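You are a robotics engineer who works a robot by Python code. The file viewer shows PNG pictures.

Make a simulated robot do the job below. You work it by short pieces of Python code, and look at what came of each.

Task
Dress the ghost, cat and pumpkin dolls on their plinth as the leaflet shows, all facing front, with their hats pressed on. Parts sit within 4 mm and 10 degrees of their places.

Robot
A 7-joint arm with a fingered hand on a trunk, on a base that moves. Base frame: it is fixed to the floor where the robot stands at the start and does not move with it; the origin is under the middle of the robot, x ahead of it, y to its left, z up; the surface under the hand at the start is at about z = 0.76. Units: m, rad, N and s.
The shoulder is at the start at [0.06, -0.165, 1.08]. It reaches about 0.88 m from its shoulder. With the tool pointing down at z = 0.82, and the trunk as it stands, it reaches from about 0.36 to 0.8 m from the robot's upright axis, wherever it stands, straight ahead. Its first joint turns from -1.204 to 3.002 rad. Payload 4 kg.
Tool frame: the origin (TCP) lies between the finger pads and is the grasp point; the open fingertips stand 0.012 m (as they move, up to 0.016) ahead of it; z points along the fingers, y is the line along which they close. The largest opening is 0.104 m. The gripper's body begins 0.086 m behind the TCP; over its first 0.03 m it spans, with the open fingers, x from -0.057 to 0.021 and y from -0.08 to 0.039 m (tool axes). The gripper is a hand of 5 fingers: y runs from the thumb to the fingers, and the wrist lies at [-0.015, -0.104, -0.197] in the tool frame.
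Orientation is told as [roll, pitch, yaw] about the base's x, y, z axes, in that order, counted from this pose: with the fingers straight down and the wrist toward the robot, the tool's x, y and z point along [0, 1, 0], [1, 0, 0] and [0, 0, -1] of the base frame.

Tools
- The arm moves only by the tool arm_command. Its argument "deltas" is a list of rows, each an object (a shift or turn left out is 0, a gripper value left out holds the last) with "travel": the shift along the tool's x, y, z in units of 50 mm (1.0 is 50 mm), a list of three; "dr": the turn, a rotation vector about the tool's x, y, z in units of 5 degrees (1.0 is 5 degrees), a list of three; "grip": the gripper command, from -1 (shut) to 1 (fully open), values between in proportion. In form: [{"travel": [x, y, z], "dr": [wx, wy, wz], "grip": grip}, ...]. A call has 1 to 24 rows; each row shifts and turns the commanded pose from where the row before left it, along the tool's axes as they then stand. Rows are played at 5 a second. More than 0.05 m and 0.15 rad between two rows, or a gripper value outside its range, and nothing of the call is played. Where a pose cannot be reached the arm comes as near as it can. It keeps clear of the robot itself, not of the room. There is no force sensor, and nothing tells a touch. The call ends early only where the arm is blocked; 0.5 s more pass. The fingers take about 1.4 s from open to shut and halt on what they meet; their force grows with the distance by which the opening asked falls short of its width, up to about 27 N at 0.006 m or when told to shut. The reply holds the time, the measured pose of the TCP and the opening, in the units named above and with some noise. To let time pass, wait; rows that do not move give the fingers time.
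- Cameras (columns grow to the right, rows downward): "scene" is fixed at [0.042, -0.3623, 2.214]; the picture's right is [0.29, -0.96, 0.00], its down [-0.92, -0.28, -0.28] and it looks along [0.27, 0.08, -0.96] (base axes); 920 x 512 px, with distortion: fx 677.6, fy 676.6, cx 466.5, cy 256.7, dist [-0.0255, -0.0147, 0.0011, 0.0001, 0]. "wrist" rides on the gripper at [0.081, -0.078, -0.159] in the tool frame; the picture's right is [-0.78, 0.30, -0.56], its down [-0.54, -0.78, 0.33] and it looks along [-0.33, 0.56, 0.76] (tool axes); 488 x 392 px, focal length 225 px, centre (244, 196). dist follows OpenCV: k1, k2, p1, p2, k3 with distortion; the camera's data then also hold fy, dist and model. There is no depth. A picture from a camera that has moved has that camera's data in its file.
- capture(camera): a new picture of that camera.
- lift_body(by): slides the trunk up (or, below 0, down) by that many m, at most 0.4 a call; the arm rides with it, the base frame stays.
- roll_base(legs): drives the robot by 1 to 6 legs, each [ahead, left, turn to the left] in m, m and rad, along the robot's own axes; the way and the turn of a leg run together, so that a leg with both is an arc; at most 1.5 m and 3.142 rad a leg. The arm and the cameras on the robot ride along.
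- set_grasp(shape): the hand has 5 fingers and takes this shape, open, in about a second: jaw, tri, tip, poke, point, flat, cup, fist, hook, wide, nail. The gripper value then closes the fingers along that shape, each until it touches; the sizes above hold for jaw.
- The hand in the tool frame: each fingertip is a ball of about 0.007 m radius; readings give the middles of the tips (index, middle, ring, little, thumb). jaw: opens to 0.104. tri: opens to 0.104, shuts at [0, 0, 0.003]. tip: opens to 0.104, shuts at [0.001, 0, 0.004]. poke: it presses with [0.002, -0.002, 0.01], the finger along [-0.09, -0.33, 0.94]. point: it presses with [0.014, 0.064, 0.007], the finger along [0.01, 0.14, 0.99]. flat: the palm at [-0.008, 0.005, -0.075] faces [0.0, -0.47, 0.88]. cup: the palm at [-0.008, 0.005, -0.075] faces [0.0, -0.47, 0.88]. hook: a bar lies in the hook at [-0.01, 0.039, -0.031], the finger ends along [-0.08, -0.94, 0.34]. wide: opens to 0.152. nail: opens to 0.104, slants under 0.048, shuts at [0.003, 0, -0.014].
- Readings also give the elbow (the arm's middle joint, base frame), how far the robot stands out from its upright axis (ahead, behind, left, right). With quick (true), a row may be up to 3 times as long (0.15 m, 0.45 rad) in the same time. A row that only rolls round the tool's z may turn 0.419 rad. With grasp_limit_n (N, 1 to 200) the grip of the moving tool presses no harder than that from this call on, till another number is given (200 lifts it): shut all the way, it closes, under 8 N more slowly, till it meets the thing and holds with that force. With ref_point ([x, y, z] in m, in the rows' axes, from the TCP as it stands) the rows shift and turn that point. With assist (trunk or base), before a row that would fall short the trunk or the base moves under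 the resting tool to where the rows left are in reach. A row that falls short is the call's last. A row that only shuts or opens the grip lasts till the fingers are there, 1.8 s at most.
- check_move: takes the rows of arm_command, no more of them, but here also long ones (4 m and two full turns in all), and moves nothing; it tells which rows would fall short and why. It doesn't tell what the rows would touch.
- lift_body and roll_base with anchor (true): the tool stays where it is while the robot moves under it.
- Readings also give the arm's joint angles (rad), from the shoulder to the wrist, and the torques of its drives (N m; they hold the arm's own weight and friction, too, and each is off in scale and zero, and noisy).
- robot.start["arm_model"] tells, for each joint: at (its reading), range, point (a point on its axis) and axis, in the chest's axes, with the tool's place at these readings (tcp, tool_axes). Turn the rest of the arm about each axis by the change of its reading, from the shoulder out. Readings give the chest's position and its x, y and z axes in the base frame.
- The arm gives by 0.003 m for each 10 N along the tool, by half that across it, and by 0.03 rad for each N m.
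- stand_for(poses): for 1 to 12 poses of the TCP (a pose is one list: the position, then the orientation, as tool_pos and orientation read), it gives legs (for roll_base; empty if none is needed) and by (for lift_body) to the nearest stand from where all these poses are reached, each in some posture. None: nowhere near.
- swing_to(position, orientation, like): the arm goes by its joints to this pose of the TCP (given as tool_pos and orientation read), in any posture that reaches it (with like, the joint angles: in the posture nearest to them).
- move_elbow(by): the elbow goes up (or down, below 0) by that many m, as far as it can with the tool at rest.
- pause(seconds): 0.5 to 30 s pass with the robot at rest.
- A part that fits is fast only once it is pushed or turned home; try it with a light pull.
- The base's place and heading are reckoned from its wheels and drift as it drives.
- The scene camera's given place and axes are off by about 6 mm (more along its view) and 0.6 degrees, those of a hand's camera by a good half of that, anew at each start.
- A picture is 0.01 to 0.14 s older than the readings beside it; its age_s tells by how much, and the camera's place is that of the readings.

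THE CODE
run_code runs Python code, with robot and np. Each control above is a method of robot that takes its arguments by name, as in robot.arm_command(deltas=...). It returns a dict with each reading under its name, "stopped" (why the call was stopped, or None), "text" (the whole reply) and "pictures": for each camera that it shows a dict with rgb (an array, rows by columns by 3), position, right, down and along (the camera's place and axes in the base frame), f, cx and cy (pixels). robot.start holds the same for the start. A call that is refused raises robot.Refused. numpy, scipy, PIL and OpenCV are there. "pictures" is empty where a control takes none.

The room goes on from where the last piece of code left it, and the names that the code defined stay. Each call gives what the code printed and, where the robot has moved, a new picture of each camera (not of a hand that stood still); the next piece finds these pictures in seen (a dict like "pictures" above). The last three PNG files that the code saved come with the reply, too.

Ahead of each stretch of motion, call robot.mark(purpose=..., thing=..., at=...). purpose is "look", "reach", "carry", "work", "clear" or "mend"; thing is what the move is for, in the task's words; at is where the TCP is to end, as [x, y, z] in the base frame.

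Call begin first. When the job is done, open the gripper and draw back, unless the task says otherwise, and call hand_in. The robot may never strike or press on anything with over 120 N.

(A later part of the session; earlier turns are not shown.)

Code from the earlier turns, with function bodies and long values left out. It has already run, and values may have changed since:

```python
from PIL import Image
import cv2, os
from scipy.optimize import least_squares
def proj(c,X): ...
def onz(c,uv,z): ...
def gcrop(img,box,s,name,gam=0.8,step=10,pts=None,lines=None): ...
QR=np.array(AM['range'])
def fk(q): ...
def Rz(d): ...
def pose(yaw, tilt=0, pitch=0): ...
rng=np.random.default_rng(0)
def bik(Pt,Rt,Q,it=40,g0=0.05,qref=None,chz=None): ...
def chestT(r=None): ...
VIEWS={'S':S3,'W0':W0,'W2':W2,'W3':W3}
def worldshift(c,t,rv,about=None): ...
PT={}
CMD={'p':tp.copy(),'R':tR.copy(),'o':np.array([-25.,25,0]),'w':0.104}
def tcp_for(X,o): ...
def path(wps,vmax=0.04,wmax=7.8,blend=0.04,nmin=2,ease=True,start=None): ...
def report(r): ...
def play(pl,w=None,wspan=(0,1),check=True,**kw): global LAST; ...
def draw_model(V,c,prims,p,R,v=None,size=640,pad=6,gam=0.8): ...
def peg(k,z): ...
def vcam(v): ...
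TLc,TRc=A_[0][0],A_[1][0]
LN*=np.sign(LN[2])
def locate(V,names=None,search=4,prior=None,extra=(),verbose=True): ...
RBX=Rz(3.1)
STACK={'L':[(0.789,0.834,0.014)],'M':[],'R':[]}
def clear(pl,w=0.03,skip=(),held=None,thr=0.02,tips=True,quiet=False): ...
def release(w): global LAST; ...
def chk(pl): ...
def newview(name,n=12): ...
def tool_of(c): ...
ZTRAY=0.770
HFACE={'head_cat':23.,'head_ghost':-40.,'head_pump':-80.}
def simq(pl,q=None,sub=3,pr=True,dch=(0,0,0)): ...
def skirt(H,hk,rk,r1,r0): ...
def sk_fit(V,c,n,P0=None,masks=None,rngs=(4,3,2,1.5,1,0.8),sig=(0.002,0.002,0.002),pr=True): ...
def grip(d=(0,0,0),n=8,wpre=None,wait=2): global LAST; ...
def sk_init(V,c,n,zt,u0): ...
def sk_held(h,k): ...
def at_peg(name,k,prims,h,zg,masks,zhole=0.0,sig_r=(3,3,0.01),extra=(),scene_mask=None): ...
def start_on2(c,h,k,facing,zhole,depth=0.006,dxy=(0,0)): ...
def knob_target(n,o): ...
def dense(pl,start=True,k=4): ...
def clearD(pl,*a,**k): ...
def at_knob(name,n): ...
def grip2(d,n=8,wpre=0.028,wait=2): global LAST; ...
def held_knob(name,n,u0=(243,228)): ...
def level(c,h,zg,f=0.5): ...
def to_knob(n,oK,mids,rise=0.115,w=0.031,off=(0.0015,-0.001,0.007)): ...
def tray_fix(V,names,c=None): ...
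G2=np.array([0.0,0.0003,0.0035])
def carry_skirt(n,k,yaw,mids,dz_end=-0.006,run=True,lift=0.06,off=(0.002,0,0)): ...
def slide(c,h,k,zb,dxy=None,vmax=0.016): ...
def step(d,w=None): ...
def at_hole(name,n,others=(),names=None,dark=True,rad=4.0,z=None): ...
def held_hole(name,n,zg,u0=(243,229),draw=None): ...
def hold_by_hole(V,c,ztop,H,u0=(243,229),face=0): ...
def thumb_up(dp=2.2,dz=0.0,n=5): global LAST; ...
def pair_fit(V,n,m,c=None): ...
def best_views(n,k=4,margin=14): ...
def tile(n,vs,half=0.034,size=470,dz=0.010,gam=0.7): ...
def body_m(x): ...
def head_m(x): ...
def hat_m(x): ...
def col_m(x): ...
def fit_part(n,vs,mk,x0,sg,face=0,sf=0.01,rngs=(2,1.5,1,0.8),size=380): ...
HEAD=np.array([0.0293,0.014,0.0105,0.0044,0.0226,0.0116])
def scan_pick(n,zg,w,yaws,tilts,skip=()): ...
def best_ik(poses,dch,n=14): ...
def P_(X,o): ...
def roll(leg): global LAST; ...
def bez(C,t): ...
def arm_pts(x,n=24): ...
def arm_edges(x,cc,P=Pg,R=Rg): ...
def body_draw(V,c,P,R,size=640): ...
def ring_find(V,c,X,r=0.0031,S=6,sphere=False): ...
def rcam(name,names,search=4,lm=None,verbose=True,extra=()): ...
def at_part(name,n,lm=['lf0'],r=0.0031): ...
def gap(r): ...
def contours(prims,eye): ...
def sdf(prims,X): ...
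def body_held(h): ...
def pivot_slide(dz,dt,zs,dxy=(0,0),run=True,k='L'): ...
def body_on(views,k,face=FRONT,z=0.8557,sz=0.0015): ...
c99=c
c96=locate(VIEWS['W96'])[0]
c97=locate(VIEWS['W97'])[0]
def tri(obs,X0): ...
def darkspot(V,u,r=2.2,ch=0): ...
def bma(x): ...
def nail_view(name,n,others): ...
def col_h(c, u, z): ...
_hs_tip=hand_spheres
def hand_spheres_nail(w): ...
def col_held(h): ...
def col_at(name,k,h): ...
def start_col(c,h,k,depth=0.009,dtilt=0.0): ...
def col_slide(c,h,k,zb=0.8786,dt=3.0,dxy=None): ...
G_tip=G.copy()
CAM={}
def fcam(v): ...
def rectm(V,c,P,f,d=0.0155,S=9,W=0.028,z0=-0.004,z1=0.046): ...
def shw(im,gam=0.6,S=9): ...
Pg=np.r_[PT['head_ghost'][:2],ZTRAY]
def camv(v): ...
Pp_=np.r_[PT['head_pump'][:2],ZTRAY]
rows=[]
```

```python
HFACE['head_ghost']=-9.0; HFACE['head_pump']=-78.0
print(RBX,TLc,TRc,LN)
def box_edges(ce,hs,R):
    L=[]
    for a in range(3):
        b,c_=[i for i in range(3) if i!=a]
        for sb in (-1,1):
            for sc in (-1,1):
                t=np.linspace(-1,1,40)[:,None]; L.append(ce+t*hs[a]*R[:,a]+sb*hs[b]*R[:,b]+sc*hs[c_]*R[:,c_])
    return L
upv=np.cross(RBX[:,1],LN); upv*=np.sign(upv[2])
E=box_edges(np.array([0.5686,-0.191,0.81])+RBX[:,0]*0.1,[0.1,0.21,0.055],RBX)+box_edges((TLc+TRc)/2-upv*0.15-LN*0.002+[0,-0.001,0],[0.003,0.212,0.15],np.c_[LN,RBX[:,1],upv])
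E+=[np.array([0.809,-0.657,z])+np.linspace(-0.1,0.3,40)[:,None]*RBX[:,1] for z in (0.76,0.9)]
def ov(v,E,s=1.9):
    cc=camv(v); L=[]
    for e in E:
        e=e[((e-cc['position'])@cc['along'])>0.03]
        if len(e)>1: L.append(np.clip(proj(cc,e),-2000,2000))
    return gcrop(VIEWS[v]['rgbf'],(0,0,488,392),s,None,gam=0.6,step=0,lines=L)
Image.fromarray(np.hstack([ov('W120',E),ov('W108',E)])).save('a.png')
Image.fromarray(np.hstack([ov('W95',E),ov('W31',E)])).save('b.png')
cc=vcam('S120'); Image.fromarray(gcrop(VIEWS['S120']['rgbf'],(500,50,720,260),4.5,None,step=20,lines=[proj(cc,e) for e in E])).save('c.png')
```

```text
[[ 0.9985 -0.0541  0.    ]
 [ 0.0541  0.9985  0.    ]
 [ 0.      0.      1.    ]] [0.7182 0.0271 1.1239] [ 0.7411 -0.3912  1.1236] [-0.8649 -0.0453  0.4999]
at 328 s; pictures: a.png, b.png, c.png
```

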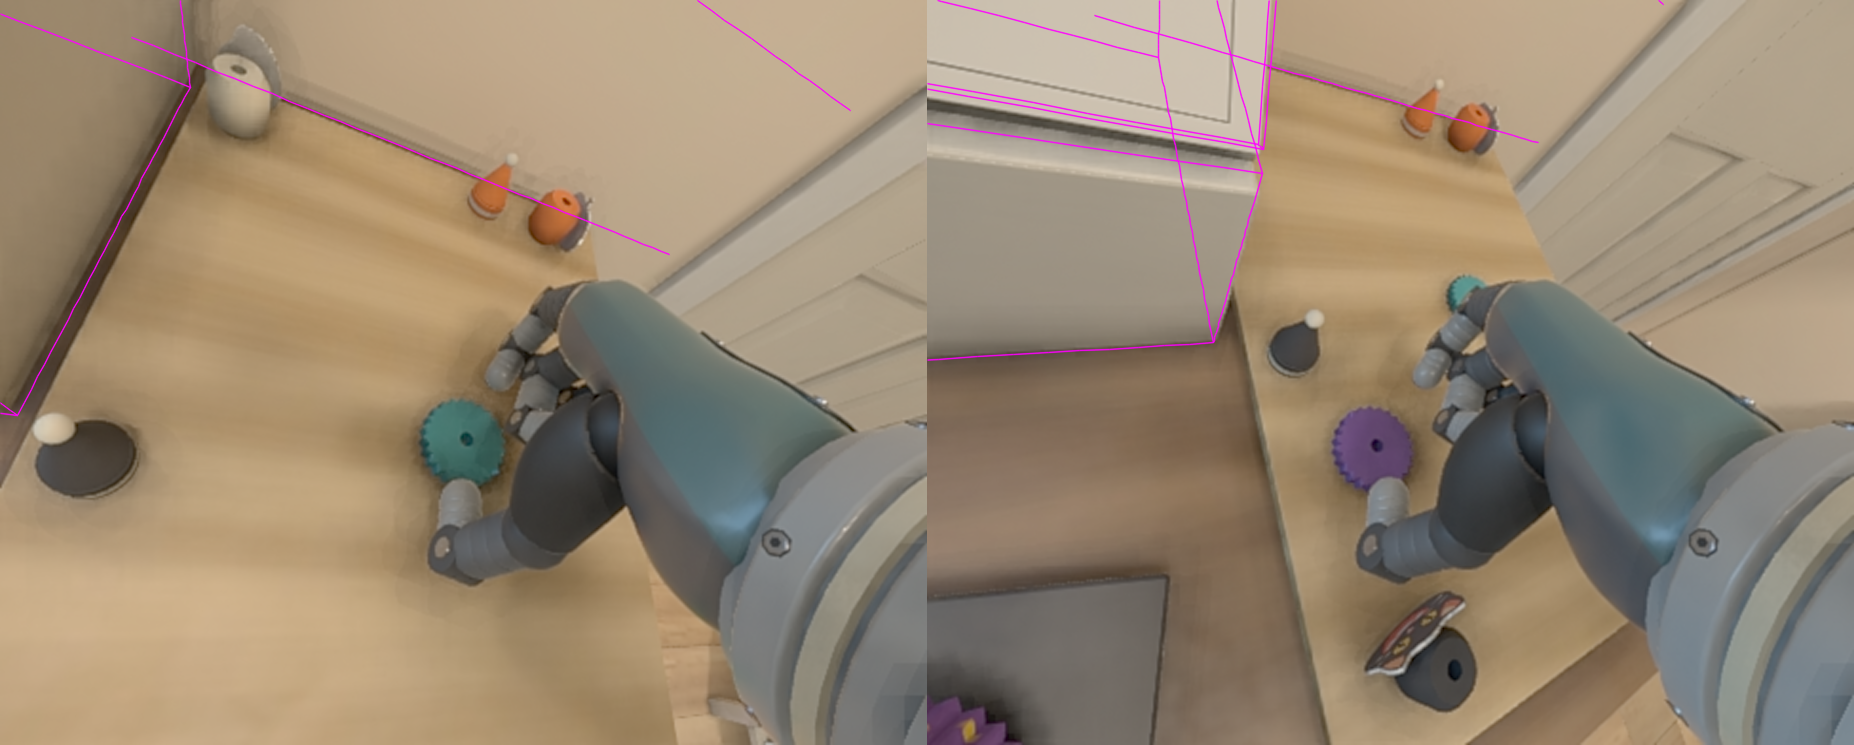

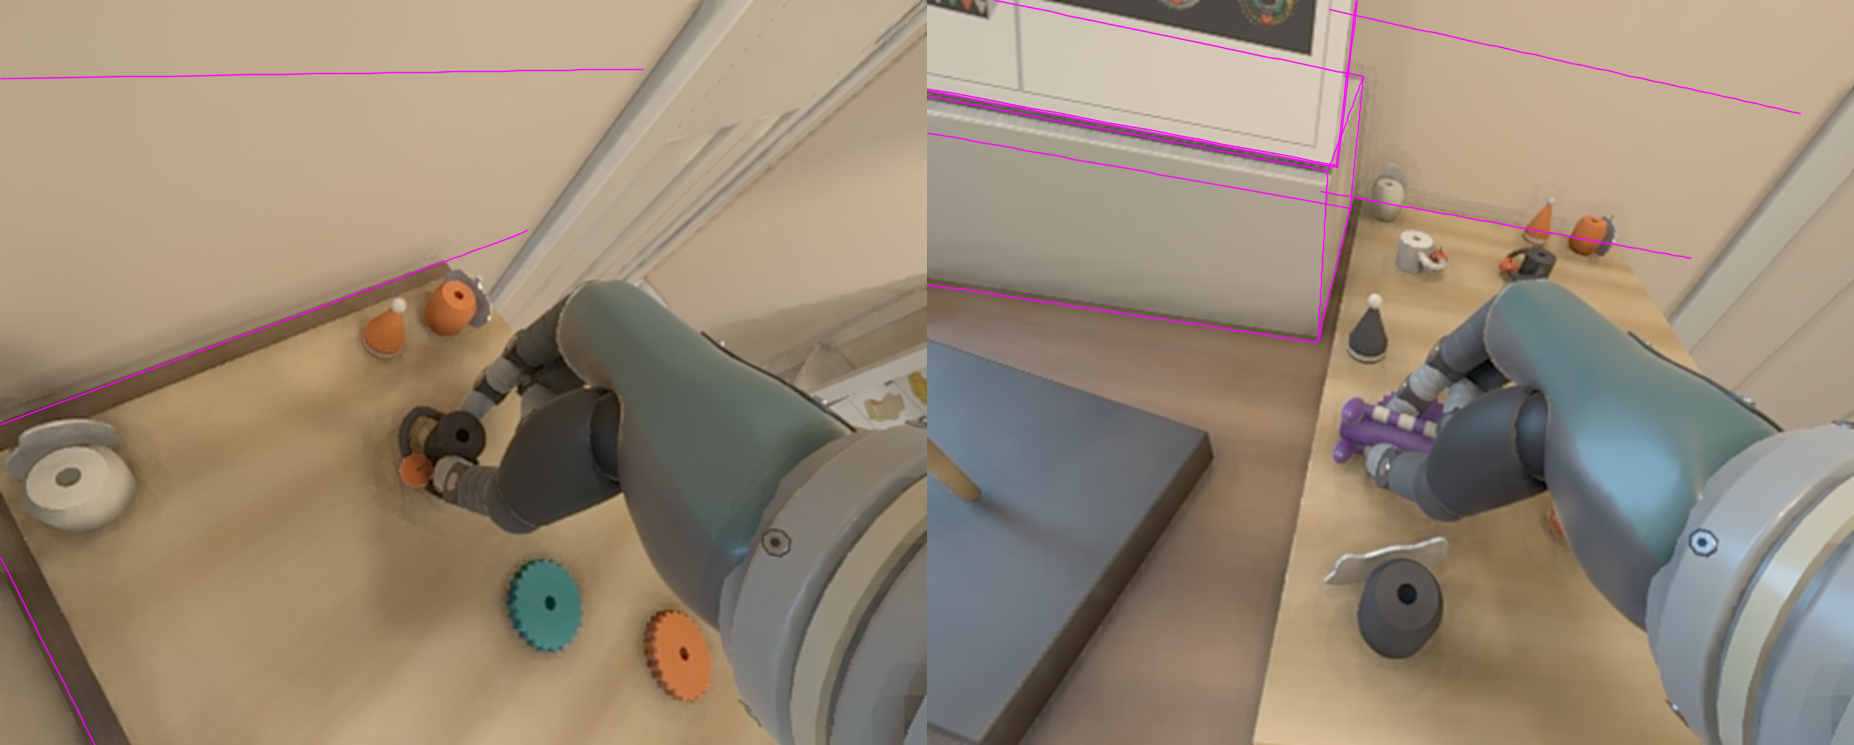

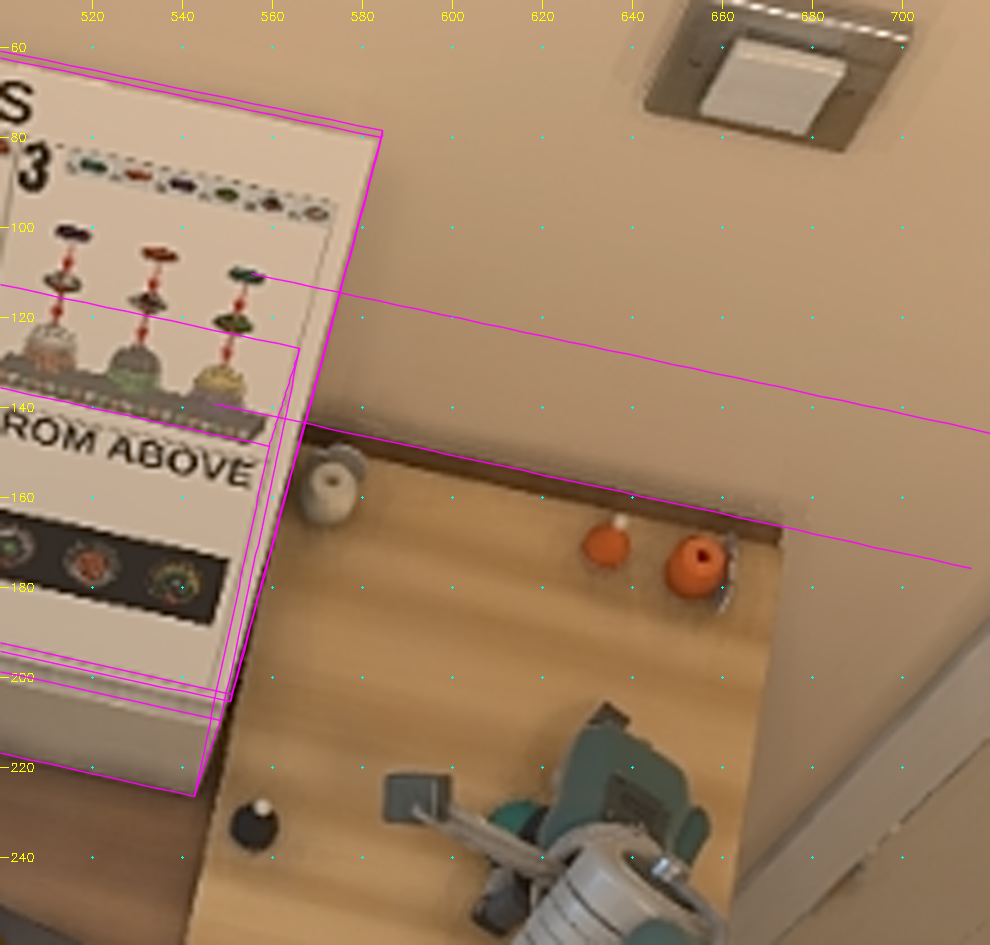

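```python
hand_spheres=_hs_tip; G=G_tip.copy()
def ik_any(poses,dch=(0,0,0),n=24,q7s=(-2.5,2.8)):
    cc,Rc=chestT(); cc=cc+dch; m=len(poses)
    Pt=np.repeat([Rc.T@(np.array(p)-cc) for p,o in poses],n,0); Rt=np.repeat([Rc.T@pose(*o) for p,o in poses],n,0)
    Q=np.array([1.2,0.7,-1.7,1.6,0.8,-1.0,0.8])+rng.normal(size=(m*n,7))*[0.35,0.35,0.4,0.3,0.9,0.3,0]; Q[:,6]=rng.uniform(*q7s,m*n)
    Q,e,pts=bik(Pt,Rt,np.clip(Q,QR[:,0]+.05,QR[:,1]-.05),60)
    mg=np.minimum(Q-QR[:,0],QR[:,1]-Q).min(1); mg=np.minimum(mg,np.minimum(1.62-Q[:,1],Q[:,3]-0.3)); ok=(e<1e-3)&(Q[:,0]>0.3)&(Q[:,5]<-0.1)&(pts[:,3,2]+cc[2]>0.98)
    mg=np.where(ok,mg,-1).reshape(m,n); i=mg.argmax(1); return mg.max(1),Q.reshape(m,n,7)[np.arange(m),i]
ZG=0.017
def pick_eval(n,o,w=0.038):
    X=np.r_[PT[n][:2],ZTRAY+ZG]; p=tcp_for(X,o)
    cl=clear([(p+[0,0,z],o) for z in (0,0.015,0.03)],w,skip=(n,),thr=0.04,quiet=True,tips=True)
    return p,cl
for yw in (-24,-9,6):
  for t in (25,30,35,40,48):
    o=(yw,t,0); p,cl=pick_eval('head_ghost',o); o2=(yw+179.3,t,0)
    P2=[(tcp_for(peg('L',z),o2),o2) for z in (0.955,0.904)]
    mg,Q=ik_any([(p,o)]+P2); c2=clear(P2,0.03,skip=('pegL','dollL'),thr=0.03,quiet=True)
    print(yw,t,[(a[0],a[1],str(a[2])) for a in cl[:3]],mg.round(2),Q[1].round(2),c2)
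```

```text
-24 25 [(-22, 'leaflet', 'cam'), (9, 'table', 'ttip'), (10, 'wall', 'index')] [0.74 0.15 0.15] [ 1.42 -0.21 -1.71  0.79  2.15 -1.85 -1.53] [(25, 'leaflet', 'wrist', 1)]
-24 30 [(-17, 'leaflet', 'cam'), (9, 'table', 'ttip'), (12, 'wall', 'index')] [0.74 0.07 0.04] [ 1.41 -0.29 -1.75  0.64  2.16 -1.94 -1.54] [(15, 'leaflet', 'wrist', 1)]
-24 35 [(-2, 'leaflet', 'cam'), (9, 'table', 'ttip'), (13, 'box', 'ttip')] [ 0.72 -1.   -1.  ] [ 1.38 -0.37 -1.8   0.43  2.15 -1.98 -1.59] [(4, 'leaflet', 'wrist', 1)]
-24 40 [(9, 'table', 'ttip'), (12, 'leaflet', 'cam'), (13, 'box', 'ttip')] [ 0.69 -1.   -1.  ] [ 1.33 -0.37 -1.8   0.16  2.04 -1.98 -1.68] [(-7, 'leaflet', 'wrist', 1)]
-24 48 [(6, 'table', 'curl'), (13, 'box', 'ttip'), (16, 'wall', 'itip')] [ 0.62 -1.   -1.  ] [ 1.37 -0.3  -1.83  0.46  2.13 -1.98 -1.44] [(-25, 'leaflet', 'wrist', 1)]
-9 25 [(-12, 'leaflet', 'cam'), (4, 'wall', 'index'), (9, 'table', 'ttip')] [0.59 0.07 0.05] [ 1.45 -0.3  -1.81  0.73  2.14 -1.94 -1.76] []
-9 30 [(4, 'wall', 'index'), (5, 'leaflet', 'cam'), (9, 'table', 'ttip')] [ 0.55 -1.   -1.  ] [ 1.44 -0.37 -1.88  0.58  2.15 -1.98 -1.78] []
-9 35 [(5, 'wall', 'index'), (9, 'table', 'ttip'), (20, 'box', 'ttip')] [ 0.49 -1.   -1.  ] [ 1.4  -0.37 -1.92  0.41  2.11 -1.98 -1.81] [(23, 'leaflet', 'wrist', 1)]
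-9 40 [(6, 'wall', 'index'), (9, 'table', 'ttip'), (20, 'box', 'ttip')] [ 0.42 -1.   -1.  ] [ 1.35 -0.37 -1.94  0.2   2.02 -1.98 -1.88] [(15, 'leaflet', 'wrist', 1)]
-9 48 [(6, 'table', 'curl'), (7, 'wall', 'index'), (20, 'box', 'ttip')] [ 0.27 -1.   -1.  ] [ 1.3  -0.37 -2.    0.06  2.   -1.98 -1.87] [(8, 'leaflet', 'wrist', 1)]
6 25 [(0, 'wall', 'index'), (9, 'table', 'ttip'), (10, 'leaflet', 'cam')] [ 0.33 -1.   -1.  ] [ 1.49 -0.37 -1.9   0.74  2.11 -1.98 -1.97] []
6 30 [(0, 'wall', 'index'), (9, 'table', 'ttip'), (24, 'box', 'itip')] [ 0.2 -1.  -1. ] [ 0.7  -0.37  0.16  1.16 -1.9  -1.98  2.67] []
6 35 [(-1, 'wall', 'index'), (9, 'table', 'ttip'), (24, 'box', 'itip')] [-0.01 -1.   -1.  ] [ 1.45 -0.37 -2.02  0.53  2.08 -1.98 -1.98] []
6 40 [(-1, 'wall', 'index'), (9, 'table', 'ttip'), (24, 'box', 'itip')] [-1. -1. -1.] [ 1.41 -0.37 -2.05  0.43  2.03 -1.98 -1.98] []
6 48 [(-1, 'wall', 'index'), (6, 'table', 'curl'), (19, 'hat_o', 'palm')] [-1. -1. -1.] [ 0.68 -0.37  0.13  0.96 -1.83 -1.98  2.97] []
at 328 s; pictures: none, as the robot has not moved
```

```python
for dz in (0,0.1,-0.1):
  print('trunk',dz)
  for t in (10,20,28,35):
    row=[]
    for yw in (100,120,140,155,170):
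        o2=(yw,t,0); P2=[(tcp_for(peg('L',z),o2),o2) for z in (0.955,0.904)]; mg,Q=ik_any(P2,(0,0,dz),n=16,q7s=(-2.2,-0.3)); c2=clear(P2,0.03,skip=('pegL','dollL'),thr=0.04,quiet=True)
        row.append('%5.2f %5.2f %3s'%(mg[0],mg[1],c2[0][0] if c2 else '.'))
    print(' t',t,' | '.join(row))
cc=vcam('S120')
Image.fromarray(gcrop(VIEWS['S120']['rgbf'],(640,180,920,340),4.5,None,step=20)).save('a.png')
```

```text
trunk 0
 t 10  0.73  0.72   . |  0.61  0.60   . |  0.47  0.47   . |  0.36  0.38   . |  0.27  0.29   .
 t 20  0.66  0.64   . |  0.51  0.50   . |  0.34  0.35  34 |  0.23  0.24  35 |  0.14  0.14   .
 t 28  0.60  0.58  39 |  0.41  0.41  18 |  0.22  0.23  13 |  0.11  0.09  19 | -1.00 -1.00  33
 t 35  0.52  0.52  15 |  0.30  0.32  -4 |  0.10  0.07  -6 | -1.00 -1.00   3 | -1.00 -1.00  22
trunk 0.1
 t 10  0.69  0.66   . |  0.57  0.53   . |  0.44  0.40   . |  0.34  0.29   . |  0.25  0.19   .
 t 20  0.61  0.57   . |  0.47  0.41   . |  0.30  0.23  34 |  0.19  0.08  35 |  0.08 -1.00   .
 t 28  0.54  0.49  39 |  0.36  0.28  18 |  0.15 -1.00  13 | -1.00 -1.00  19 | -1.00 -1.00  33
 t 35  0.47  0.40  15 |  0.24 -1.00  -4 | -1.00 -1.00  -6 | -1.00 -1.00   3 | -1.00 -1.00  22
trunk -0.1
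 t 10  0.73  0.73   . |  0.56  0.60   . |  0.40  0.44   . |  0.29  0.33   . |  0.19  0.23   .
 t 20  0.63  0.67   . |  0.44  0.48   . |  0.27  0.31  34 |  0.16  0.20  35 |  0.07  0.11   .
 t 28  0.53  0.57  39 |  0.34  0.38  18 |  0.16  0.20  13 |  0.04  0.08  19 | -1.00 -1.00  33
 t 35  0.45  0.49  15 |  0.25  0.28  -4 |  0.04  0.08  -6 | -1.00 -1.00   3 | -1.00 -1.00  22
at 328 s; pictures: a.png
```

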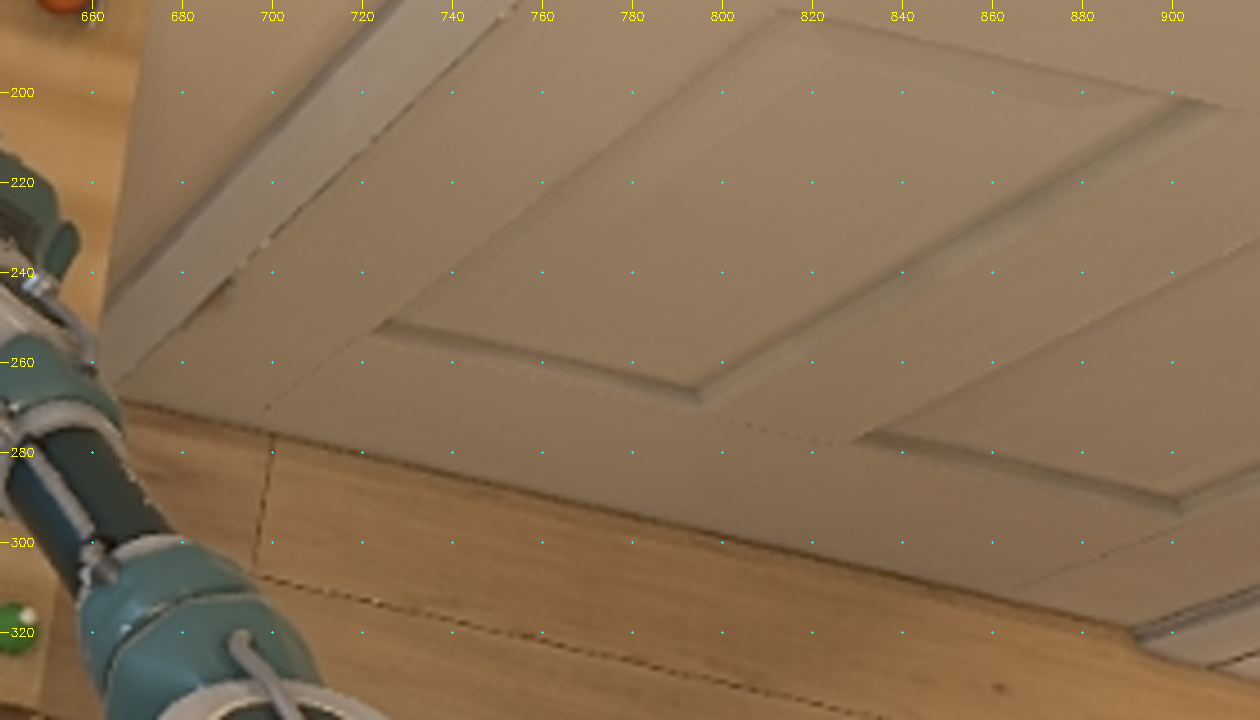

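```python
cc=vcam('S120'); print([onz(cc,np.array(u,float),0.0) for u in ((670,269),(888,320))])
for v in ('W104','W106','W112','W113','W117','W118','W119','W122','W123','W124'): CAM[v]=locate(VIEWS[v],verbose=False)[0]
CAM['W96']=c96; CAM['W99']=c99; CAM['W97']=c97
def stem(k,vs,f0):
    X0=peg(k,0.8675)+Rz(f0)[:,0]*0.0217; obs=[]
    for v in vs:
        c_=CAM[v]; u=proj(c_,X0); rr=max(1.6,0.0021*225/((X0-c_['position'])@c_['along'])); obs.append((c_,darkspot(VIEWS[v],u,rr),1))
    Xs,res=tri(obs,X0); dd=Xs-peg(k,0.8545); print(k,'stem',(dd*1e3).round(2),'dir',round(np.degrees(np.arctan2(dd[1],dd[0]))%360,1),np.abs(res).max().round(2)); return Xs
sL=stem('L',['W112','W113','W117','W118','W119','W122','W123','W124'],177)
sM=stem('M',['W122','W123','W124'],168); sM0=stem('M',['W104','W106','W117','W118'],168)
sR=stem('R',['W122','W123','W124'],170)
xx,im=body_on([(VIEWS[v],CAM[v],[]) for v in ('W96','W99')],'L',face=177,z=0.8545,sz=0.0005)
ims=[]
for v in ('W117','W119','W113'):
    c_=CAM[v]; X0=peg('L',0.866)+[-0.012,0,0]; u=proj(c_,X0); hh=int(0.032*225/((X0-c_['position'])@c_['along'])); b=(int(u[0])-hh,int(u[1])-hh,int(u[0])+hh,int(u[1])+hh)
    L=[proj(c_,np.array([peg('L',0.8675),peg('L',0.8675)+Rz(f)[:,0]*0.03])) for f in (170.3,180.3)]
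    ims.append(cv2.resize(gcrop(VIEWS[v]['rgbf'],b,600/(2*hh),None,lines=L),(600,600)))
Image.fromarray(np.hstack(ims)).save('a.png')
```

```text
[array([ 0.8317, -0.8726,  0.    ]), array([ 0.8664, -1.6203,  0.    ])]
L stem [-21.51   0.55  13.06] dir 178.5 0.6
M stem [-20.36   5.41  11.9 ] dir 165.1 0.07
M stem [-21.1    4.47  12.56] dir 168.0 0.38
R stem [-22.04   3.03  13.77] dir 172.2 0.28
body on L shift [ 0.61 -0.22 -0.14] facing 178.9 +- 0.3 res 0.19
at 328 s; pictures: a.png
```

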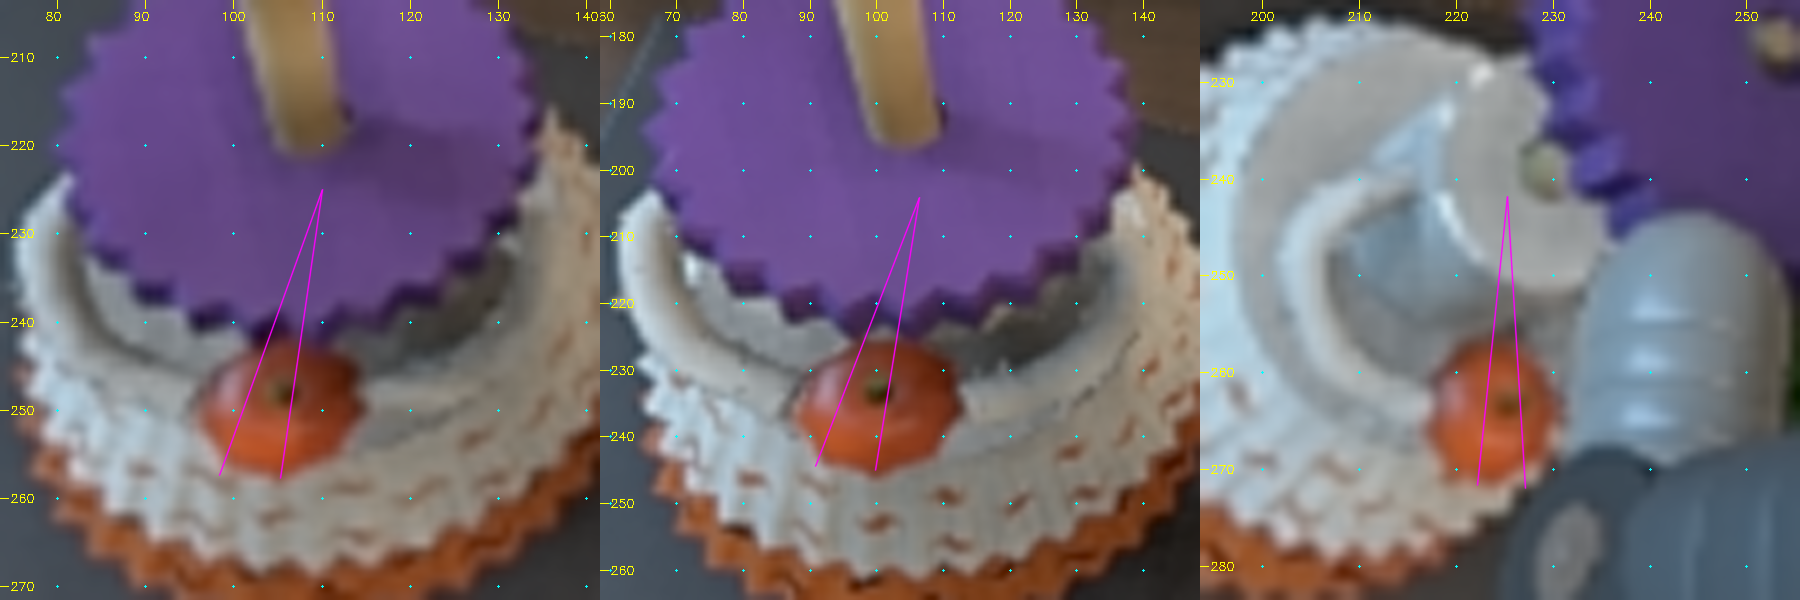

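```python
Pc=np.r_[PT['head_cat'][:2],ZTRAY]
c_=fcam('W100'); a=onz(c_,np.array([116,377.]),0.790); b=onz(c_,np.array([171.5,314.]),0.790); t=(b-a)/np.linalg.norm(b-a); n_=np.array([-t[1],t[0],0]); n_*=np.sign(n_[0]); print('facing',np.degrees(np.arctan2(n_[1],n_[0])),'offset',(a-Pc)@n_,(c_['position']-Pc)@n_,(a-Pc)@t,(b-Pc)@t)
rows=[]
for f in (19,23,27):
    rows.append(np.hstack([shw(rectm(VIEWS[v],camv(v),Pc,f,S=8),S=8) for v in ('W108','W109','W111','W31')]))
Image.fromarray(np.vstack(rows)).save('a.png')
for yw in (-67,-60,-52):
  for t in (0,10,18):
    o=(yw,t,0); p,cl=pick_eval('head_cat',o,0.04); o2=(yw+147.3,t,0)
    P2=[(tcp_for(peg('M',z),o2),o2) for z in (0.955,0.903)]
    mg,Q=ik_any([(p+[0,0,0.03],o),(p,o)]+P2); c2=clear(P2,0.03,skip=('pegM','dollM'),thr=0.04,quiet=True)
    print(yw,t,[(a[0],a[1],str(a[2])) for a in cl[:3]],mg.round(2),Q[1].round(2),Q[2].round(2),c2)
```

```text
facing 18.855611855765893 offset 0.01486680821575973 0.01799231659628886 -0.021748018255062035 0.02238685314944002
-67 0 [(8, 'table', 'ttip'), (40, 'pegR', 'cam')] [0.2  0.23 0.45 0.51] [ 0.73  0.95 -1.47  2.08  0.4  -1.78  2.38] [ 0.8   0.62 -0.94  2.06  1.23 -1.3  -0.25] []
-67 10 [(9, 'table', 'ttip')] [0.25 0.3  0.57 0.63] [ 0.36  0.97 -1.12  2.14  0.13 -1.7   2.33] [ 0.83  0.6  -0.94  1.94  1.41 -1.33 -0.28] []
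-67 18 [(9, 'table', 'ttip')] [-1.   -1.    0.67  0.74] [-0.04  0.87 -0.71  2.17 -0.12 -1.58  2.19] [ 0.97  0.64 -1.1   1.84  1.62 -1.24 -0.3 ] []
-60 0 [(8, 'table', 'ttip'), (31, 'pegR', 'cam')] [0.25 0.29 0.49 0.55] [ 0.69  0.98 -1.46  2.1   0.33 -1.72  2.27] [ 0.87  0.64 -1.    2.02  1.34 -1.28 -0.38] []
-60 10 [(9, 'table', 'ttip')] [0.27 0.35 0.62 0.68] [ 0.34  1.02 -1.13  2.16  0.1  -1.61  2.25] [ 0.94  0.62 -1.05  1.89  1.53 -1.29 -0.4 ] []
-60 18 [(9, 'table', 'ttip')] [-1.   -1.    0.73  0.79] [ 1.54  0.8  -2.54  2.2   0.25 -1.38 -2.97] [ 1.09  0.64 -1.24  1.78  1.75 -1.22 -0.44] []
-52 0 [(8, 'table', 'ttip'), (27, 'pegR', 'cam')] [0.31 0.37 0.55 0.6 ] [ 0.67  1.02 -1.46  2.13  0.26 -1.63  2.16] [ 0.99  0.66 -1.14  1.96  1.49 -1.22 -0.53] []
-52 10 [(9, 'table', 'ttip')] [0.26 0.33 0.68 0.74] [ 0.3   1.06 -1.11  2.18  0.07 -1.49  2.15] [ 1.04  0.62 -1.18  1.83  1.66 -1.27 -0.55] []
-52 18 [(9, 'table', 'ttip')] [ 0.24 -1.    0.8   0.85] [ 0.1   1.09 -0.95  2.19 -0.06 -1.34  2.22] [ 1.22  0.61 -1.4   1.71  1.9  -1.21 -0.6 ] []
at 328 s; pictures: a.png
```

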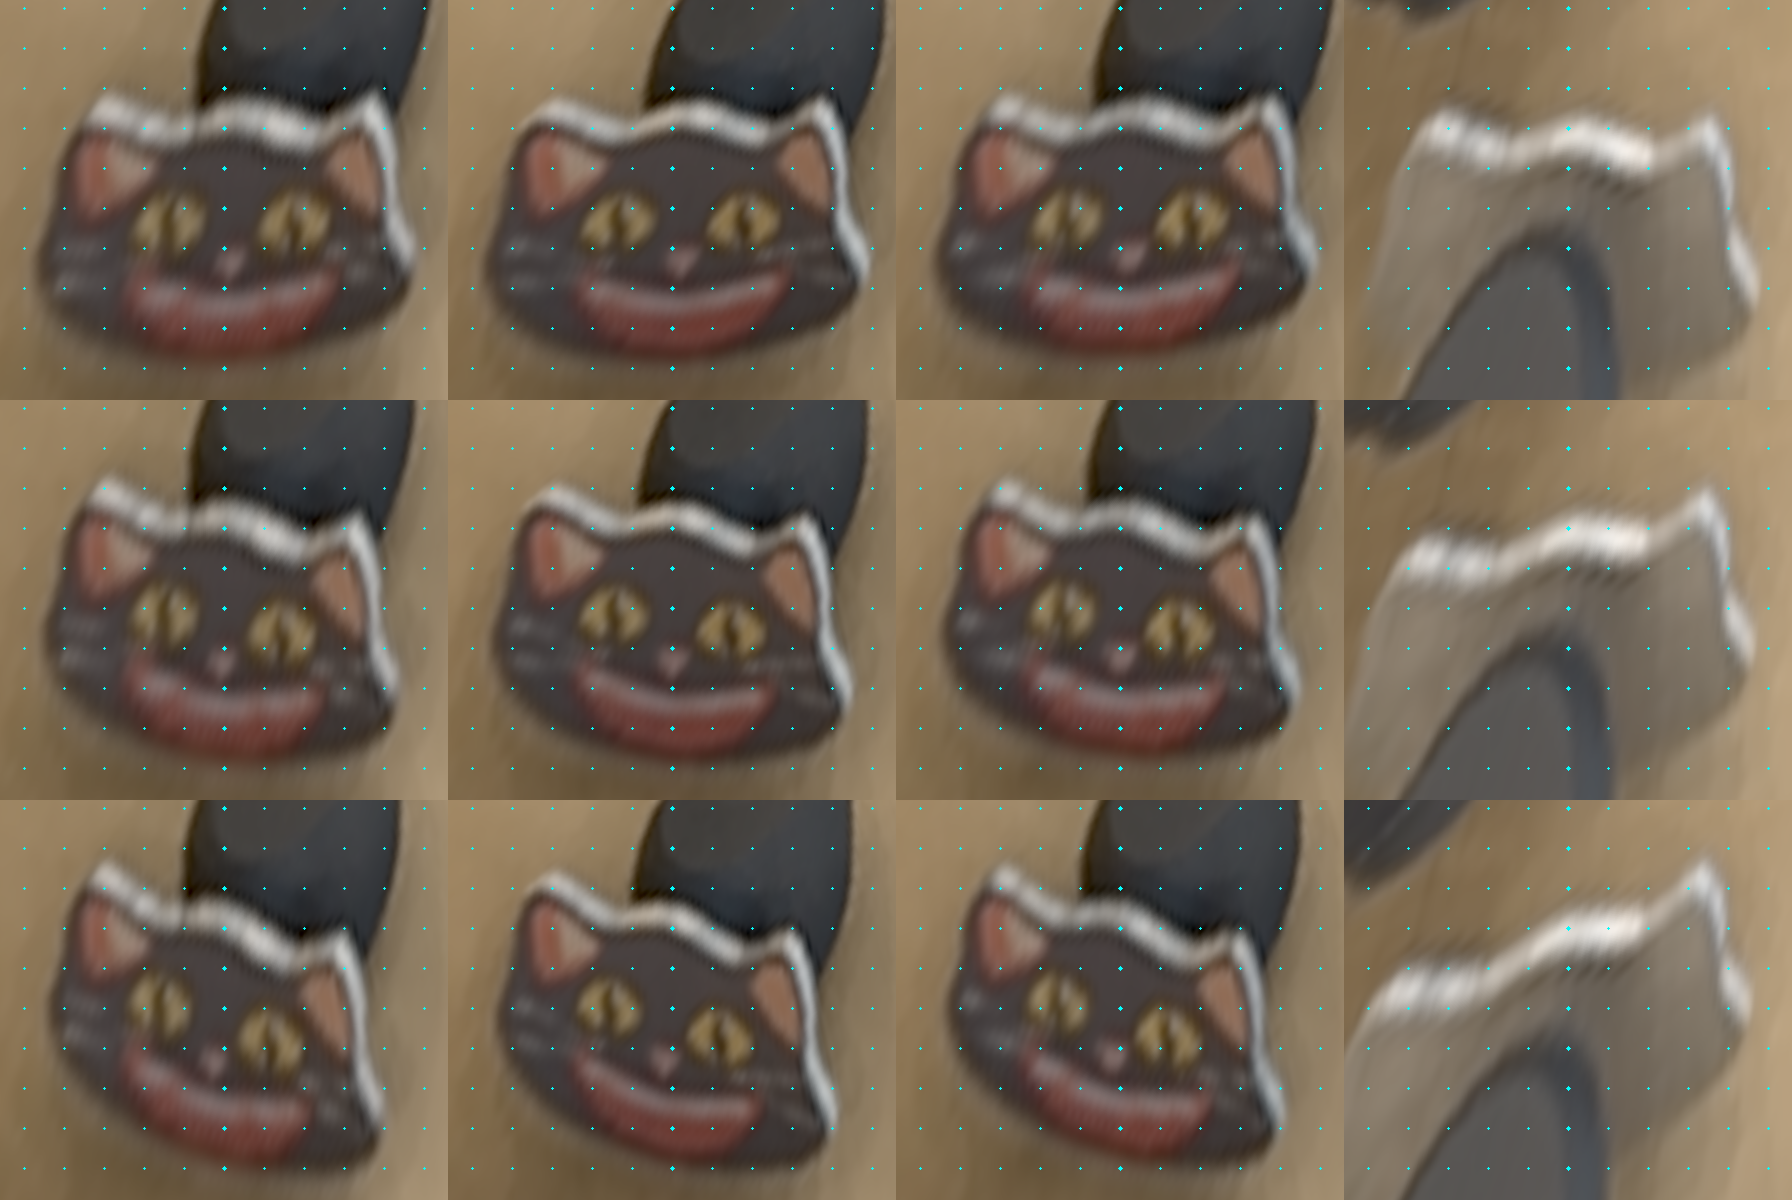

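```python
HFACE['head_cat']=19.0
p0=CMD['p'].copy(); o0=CMD['o'].copy()
up=[(p0+[0,0,z],o0) for z in (0.004,0.016,0.036,0.058,0.074,0.080)]
oH=np.array([-63.,5.,-1.]); XH=np.r_[PT['head_cat'][:2],ZTRAY+0.016]; pH=tcp_for(XH,oH)+[0.003,-0.001,0.0005]; hov=pH+[0,0,0.022]
pl2=path([(np.array([0.45,-0.37,0.955]),(0,9,0)),(np.array([0.44,-0.45,0.89]),(-48,6,-1)),(hov+[0,0,0.025],oH),(hov,oH)],blend=0.03,start=up[-1])
cl=clear(dense([up[-1]]+pl2[:4],start=False),0.104,thr=0.02); cl=clear(dense(pl2[3:],start=False),0.045,thr=0.02); ok=chk(up+pl2); Q=simq((up+pl2)[::3]+[pl2[-1],(pH,oH)])
if ok:
    play(up)
    robot.mark(purpose='reach',thing='cat head',at=[float(a) for a in pH])
    r=robot.set_grasp(shape='tip'); LAST=r; CMD['w']=0.104; report(r)
```

```text
clearance mm: []
clearance mm: [(8, 'head_cat', 'ttip', 36)]
19 rows: every row is in reach
[ 1.41  1.03 -2.06  2.28  0.41 -0.78  1.47] 0.0
[ 1.56  1.08 -2.04  2.37  0.6  -0.83  1.38] 0.0
[ 1.61  1.12 -2.02  2.41  0.67 -0.88  1.39] 0.0
[ 1.56  1.22 -2.01  2.44  0.53 -1.11  1.68] 0.0
[ 1.45  1.17 -2.01  2.42  0.43 -1.39  2.05] 0.0
[ 1.33  1.08 -2.    2.33  0.47 -1.6   2.39] 0.0
[ 1.18  0.98 -2.    2.17  0.46 -1.64  2.62] 0.0
[ 1.18  0.98 -2.    2.17  0.46 -1.64  2.62] 0.0
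[ 1.14  0.95 -2.02  2.12  0.43 -1.6   2.64] 0.0
t 329.1 stopped None pos [ 0.4352 -0.3021  0.952 ] err mm [-1.1  1.4 -0.8] rot err mrad [-7.  4. -5.] w 0.0487 
  q [1.621, 1.075, -2.021, 2.407, 0.688, -0.878, 1.37] elbow [0.2722, -0.6781, 1.2389] tq [13.83, -0.22, 5.98, 2.66, -0.47, 0.67, -0.03] tips [0.0013, 0.0304, -0.0132] [0.0013, -0.0314, -0.0141] trunk [-0.738, 0.172]
t 330.0 stopped None pos [ 0.4353 -0.3021  0.9517] err mm [-1.   1.4 -1.1] rot err mrad [-7.  5. -5.] w 0.0909 
  q [1.62, 1.073, -2.023, 2.407, 0.686, -0.878, 1.37] elbow [0.2719, -0.6776, 1.2376] tq [13.25, -0.7, 6.12, 2.83, -0.54, 0.57, 0.03] tips [0.0, 0.056, 0.0031] [0.0014, -0.0578, 0.0018] trunk [-0.738, 0.172]
at 330 s; pictures: scene, wrist
```

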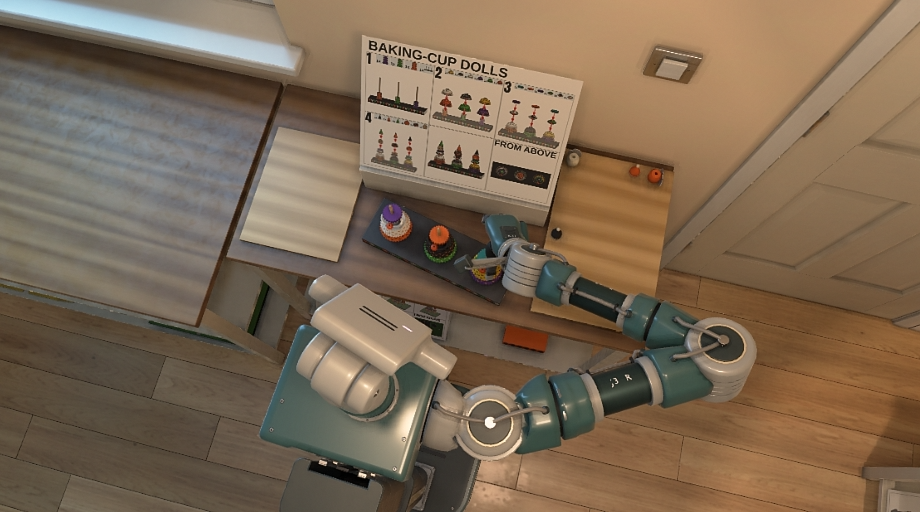

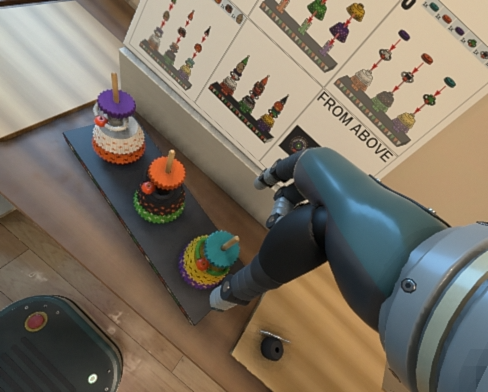

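```python
V=newview('W125'); CAM['W125']=locate(V)[0]
sM=stem('M',['W122','W123','W124','W125'],166); sR=stem('R',['W125','W123','W124'],171)
hov=pH+[0,0,0.016]
pl2=path([(np.array([0.455,-0.37,0.95]),(0,9,0)),(np.array([0.445,-0.45,0.885]),(-48,6,-1)),(hov+[0,0,0.03],oH),(hov,oH)],blend=0.03)
cl=clear(dense(pl2[3:],start=False),0.042,thr=0.02); ok=chk(pl2)
if ok: r=play(pl2,w=0.042,wspan=(0.0,0.55))
```

```text
located by 22 corr [ 0.4 -1.4  0.4 -0.2 -0.4  0.5] res px 0.034
M stem [-20.63   5.14  12.45] dir 166.0 0.09
R stem [-21.45   2.76  12.34] dir 172.7 0.22
clearance mm: [(4, 'head_cat', 'ttip', 36)]
13 rows: every row is in reach
t 337.1 stopped None pos [ 0.422  -0.4625  0.8046] err mm [-1.1  0.5 -1.4] rot err mrad [-3.  8. -6.] w 0.0421 
  q [1.166, 0.958, -2.012, 2.166, 0.463, -1.649, 2.639] elbow [0.2842, -0.6518, 1.1511] tq [13.42, 1.9, 4.46, 4.82, -0.54, -0.8, -0.03] tips [-0.0004, 0.0279, 0.004] [0.0003, -0.0287, 0.0025] trunk [-0.738, 0.172]
at 337 s; pictures: scene, wrist
```

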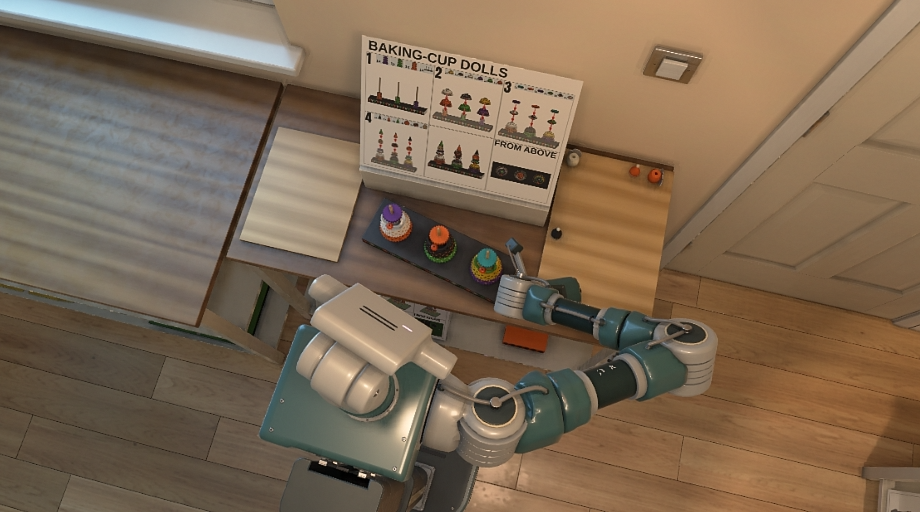

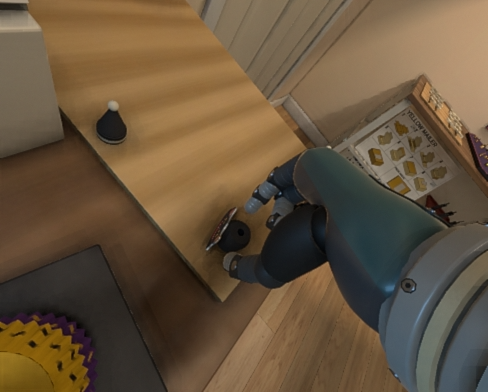

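```python
V,c,X,d=at_part('W126','head_cat',lm=None); CAM['W126']=c
HM=head_m(HEAD)
im=draw_model(V,c,HM,np.r_[X[:2],ZTRAY],Rz(19),gam=0.6,pad=18)
Image.fromarray(np.hstack([im,cv2.resize(shw(rectm(V,c,np.r_[X[:2],ZTRAY],19)),(717,640))])).save('a.png')
```

```text
too few landmarks 2
  holes 2 [[1.6, -0.5], [0.6, -0.1]] tool-cmd [-3.   1.  -0.7]
head_cat px [240.3 231.9] at [ 0.4209 -0.4615  0.7994] rel pinch [ 0.36  0.68 -2.36] along/across [-0.44  0.63 -2.36]
at 337 s; pictures: a.png
```

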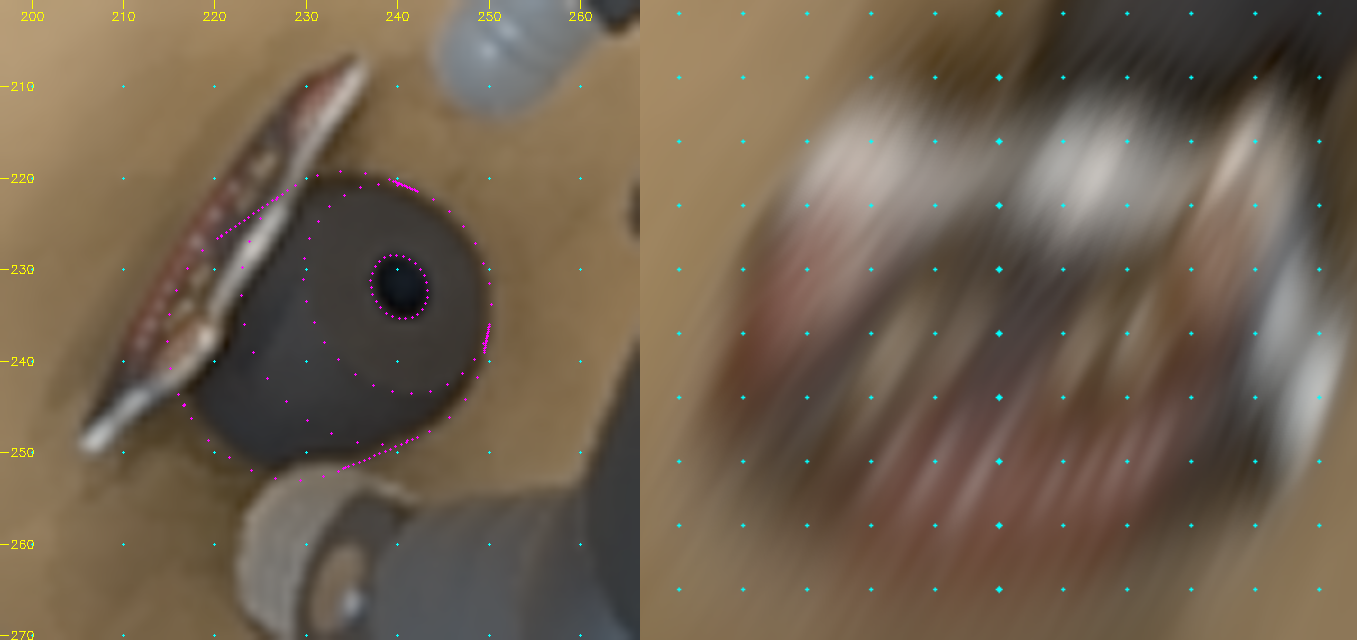

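```python
p0=CMD['p'].copy(); dd=np.array([d[0],d[1],0])*0.8
r=play([(p0+dd+[0,0,z],oH) for z in (-0.007,-0.0135,-0.0166)])
```

```text
t 338.1 stopped None pos [ 0.4194 -0.4608  0.7905] err mm [-4.   1.7  1.1] rot err mrad [-5.  8. -3.] w 0.0421 
  q [1.133, 0.934, -2.014, 2.124, 0.438, -1.628, 2.649] elbow [0.2887, -0.6485, 1.1429] tq [13.51, 2.43, 4.59, 4.16, -0.46, -0.72, -0.01] tips [-0.0004, 0.0279, 0.004] [0.0003, -0.0287, 0.0025] trunk [-0.738, 0.172]
at 338 s; pictures: scene, wrist
```

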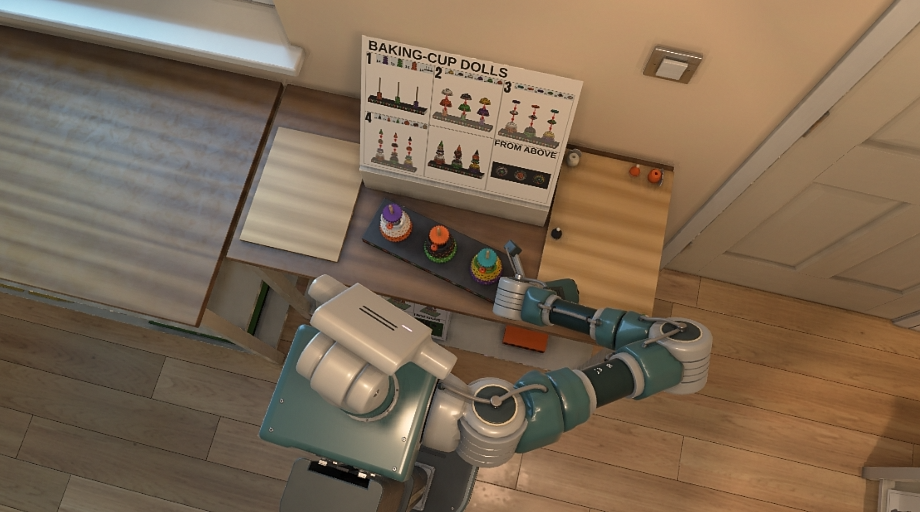

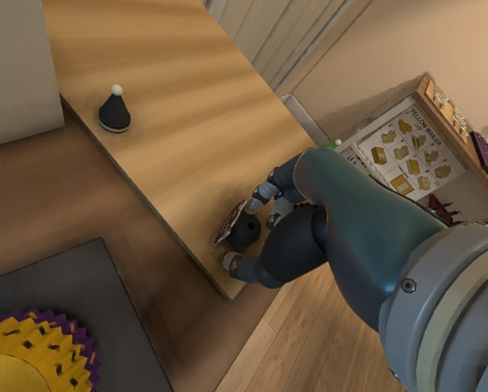

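```python
def at_part2(name,n,others):
    V=newview(name); c0=vcam(name); ex=[]
    for m in others+[n]:
        ex.append((PT[m],ring_find(V,c0,PT[m],0.0039 if m.startswith('hat') else 0.0031,4,m.startswith('hat')),0.3))
    pr=np.array([.0012,.0012,.0008,.003,.003,.003])
    f=lambda y:np.r_[np.concatenate([(proj(worldshift(c0,y[:3]*1e-3,y[3:]*1e-3),P)-u)/s for P,u,s in ex]),y*1e-3/pr]
    y=least_squares(f,np.zeros(6)).x; c=worldshift(c0,y[:3]*1e-3,y[3:]*1e-3); CAM[name]=c
    u=ex[-1][1]; X=onz(c,u,PT[n][2]); pt,Rt=tool_of(c); d=X-pt-Rt@G2
    print('corr',y.round(1),'tool-cmd',((pt-CMD['p'])*1e3).round(1)); print(n,'px',u.round(1),'at',X,'along/across',(d@Rz(CMD['o'][0])*1e3).round(2)); return V,c,X,d
V,c,X,d=at_part2('W127','head_cat',['hat_k'])
im=draw_model(V,c,HM,np.r_[X[:2],ZTRAY],Rz(19),gam=0.6,pad=22); Image.fromarray(im).save('a.png')
```

```text
corr [ 0.8  0.   0.1  0.4 -2.7 -2.1] tool-cmd [-3.6  1.5 -0.1]
head_cat px [250.8 225.6] at [ 0.4205 -0.4624  0.7994] along/across [ 1.19 -0.25 13.63]
at 338 s; pictures: a.png
```

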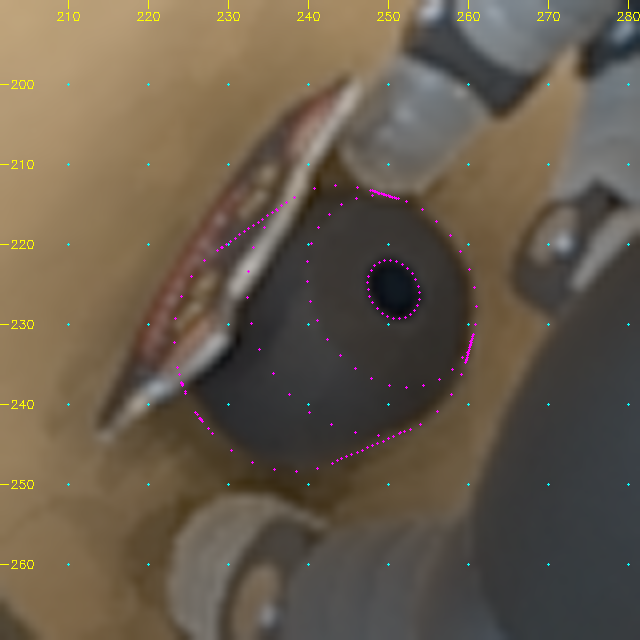

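```python
c127=c; X127=X.copy()
r=grip(Rz(-63)@np.array([0.001,0,-0.0003]),n=6); print(gap(r))
```

```text
t 340.0 stopped None pos [ 0.4214 -0.4611  0.7894] err mm [-2.5  2.2  0.3] rot err mrad [-5.  6. -7.] w 0.0246 
  q [1.133, 0.935, -2.014, 2.121, 0.44, -1.625, 2.648] elbow [0.2887, -0.6485, 1.1429] tq [13.12, 1.73, 4.54, 4.6, -0.47, -0.89, 0.02] tips [0.0015, 0.0203, 0.004] [-0.0001, -0.0183, 0.0029] trunk [-0.738, 0.172]
0.0246
at 340 s; pictures: scene, wrist
```

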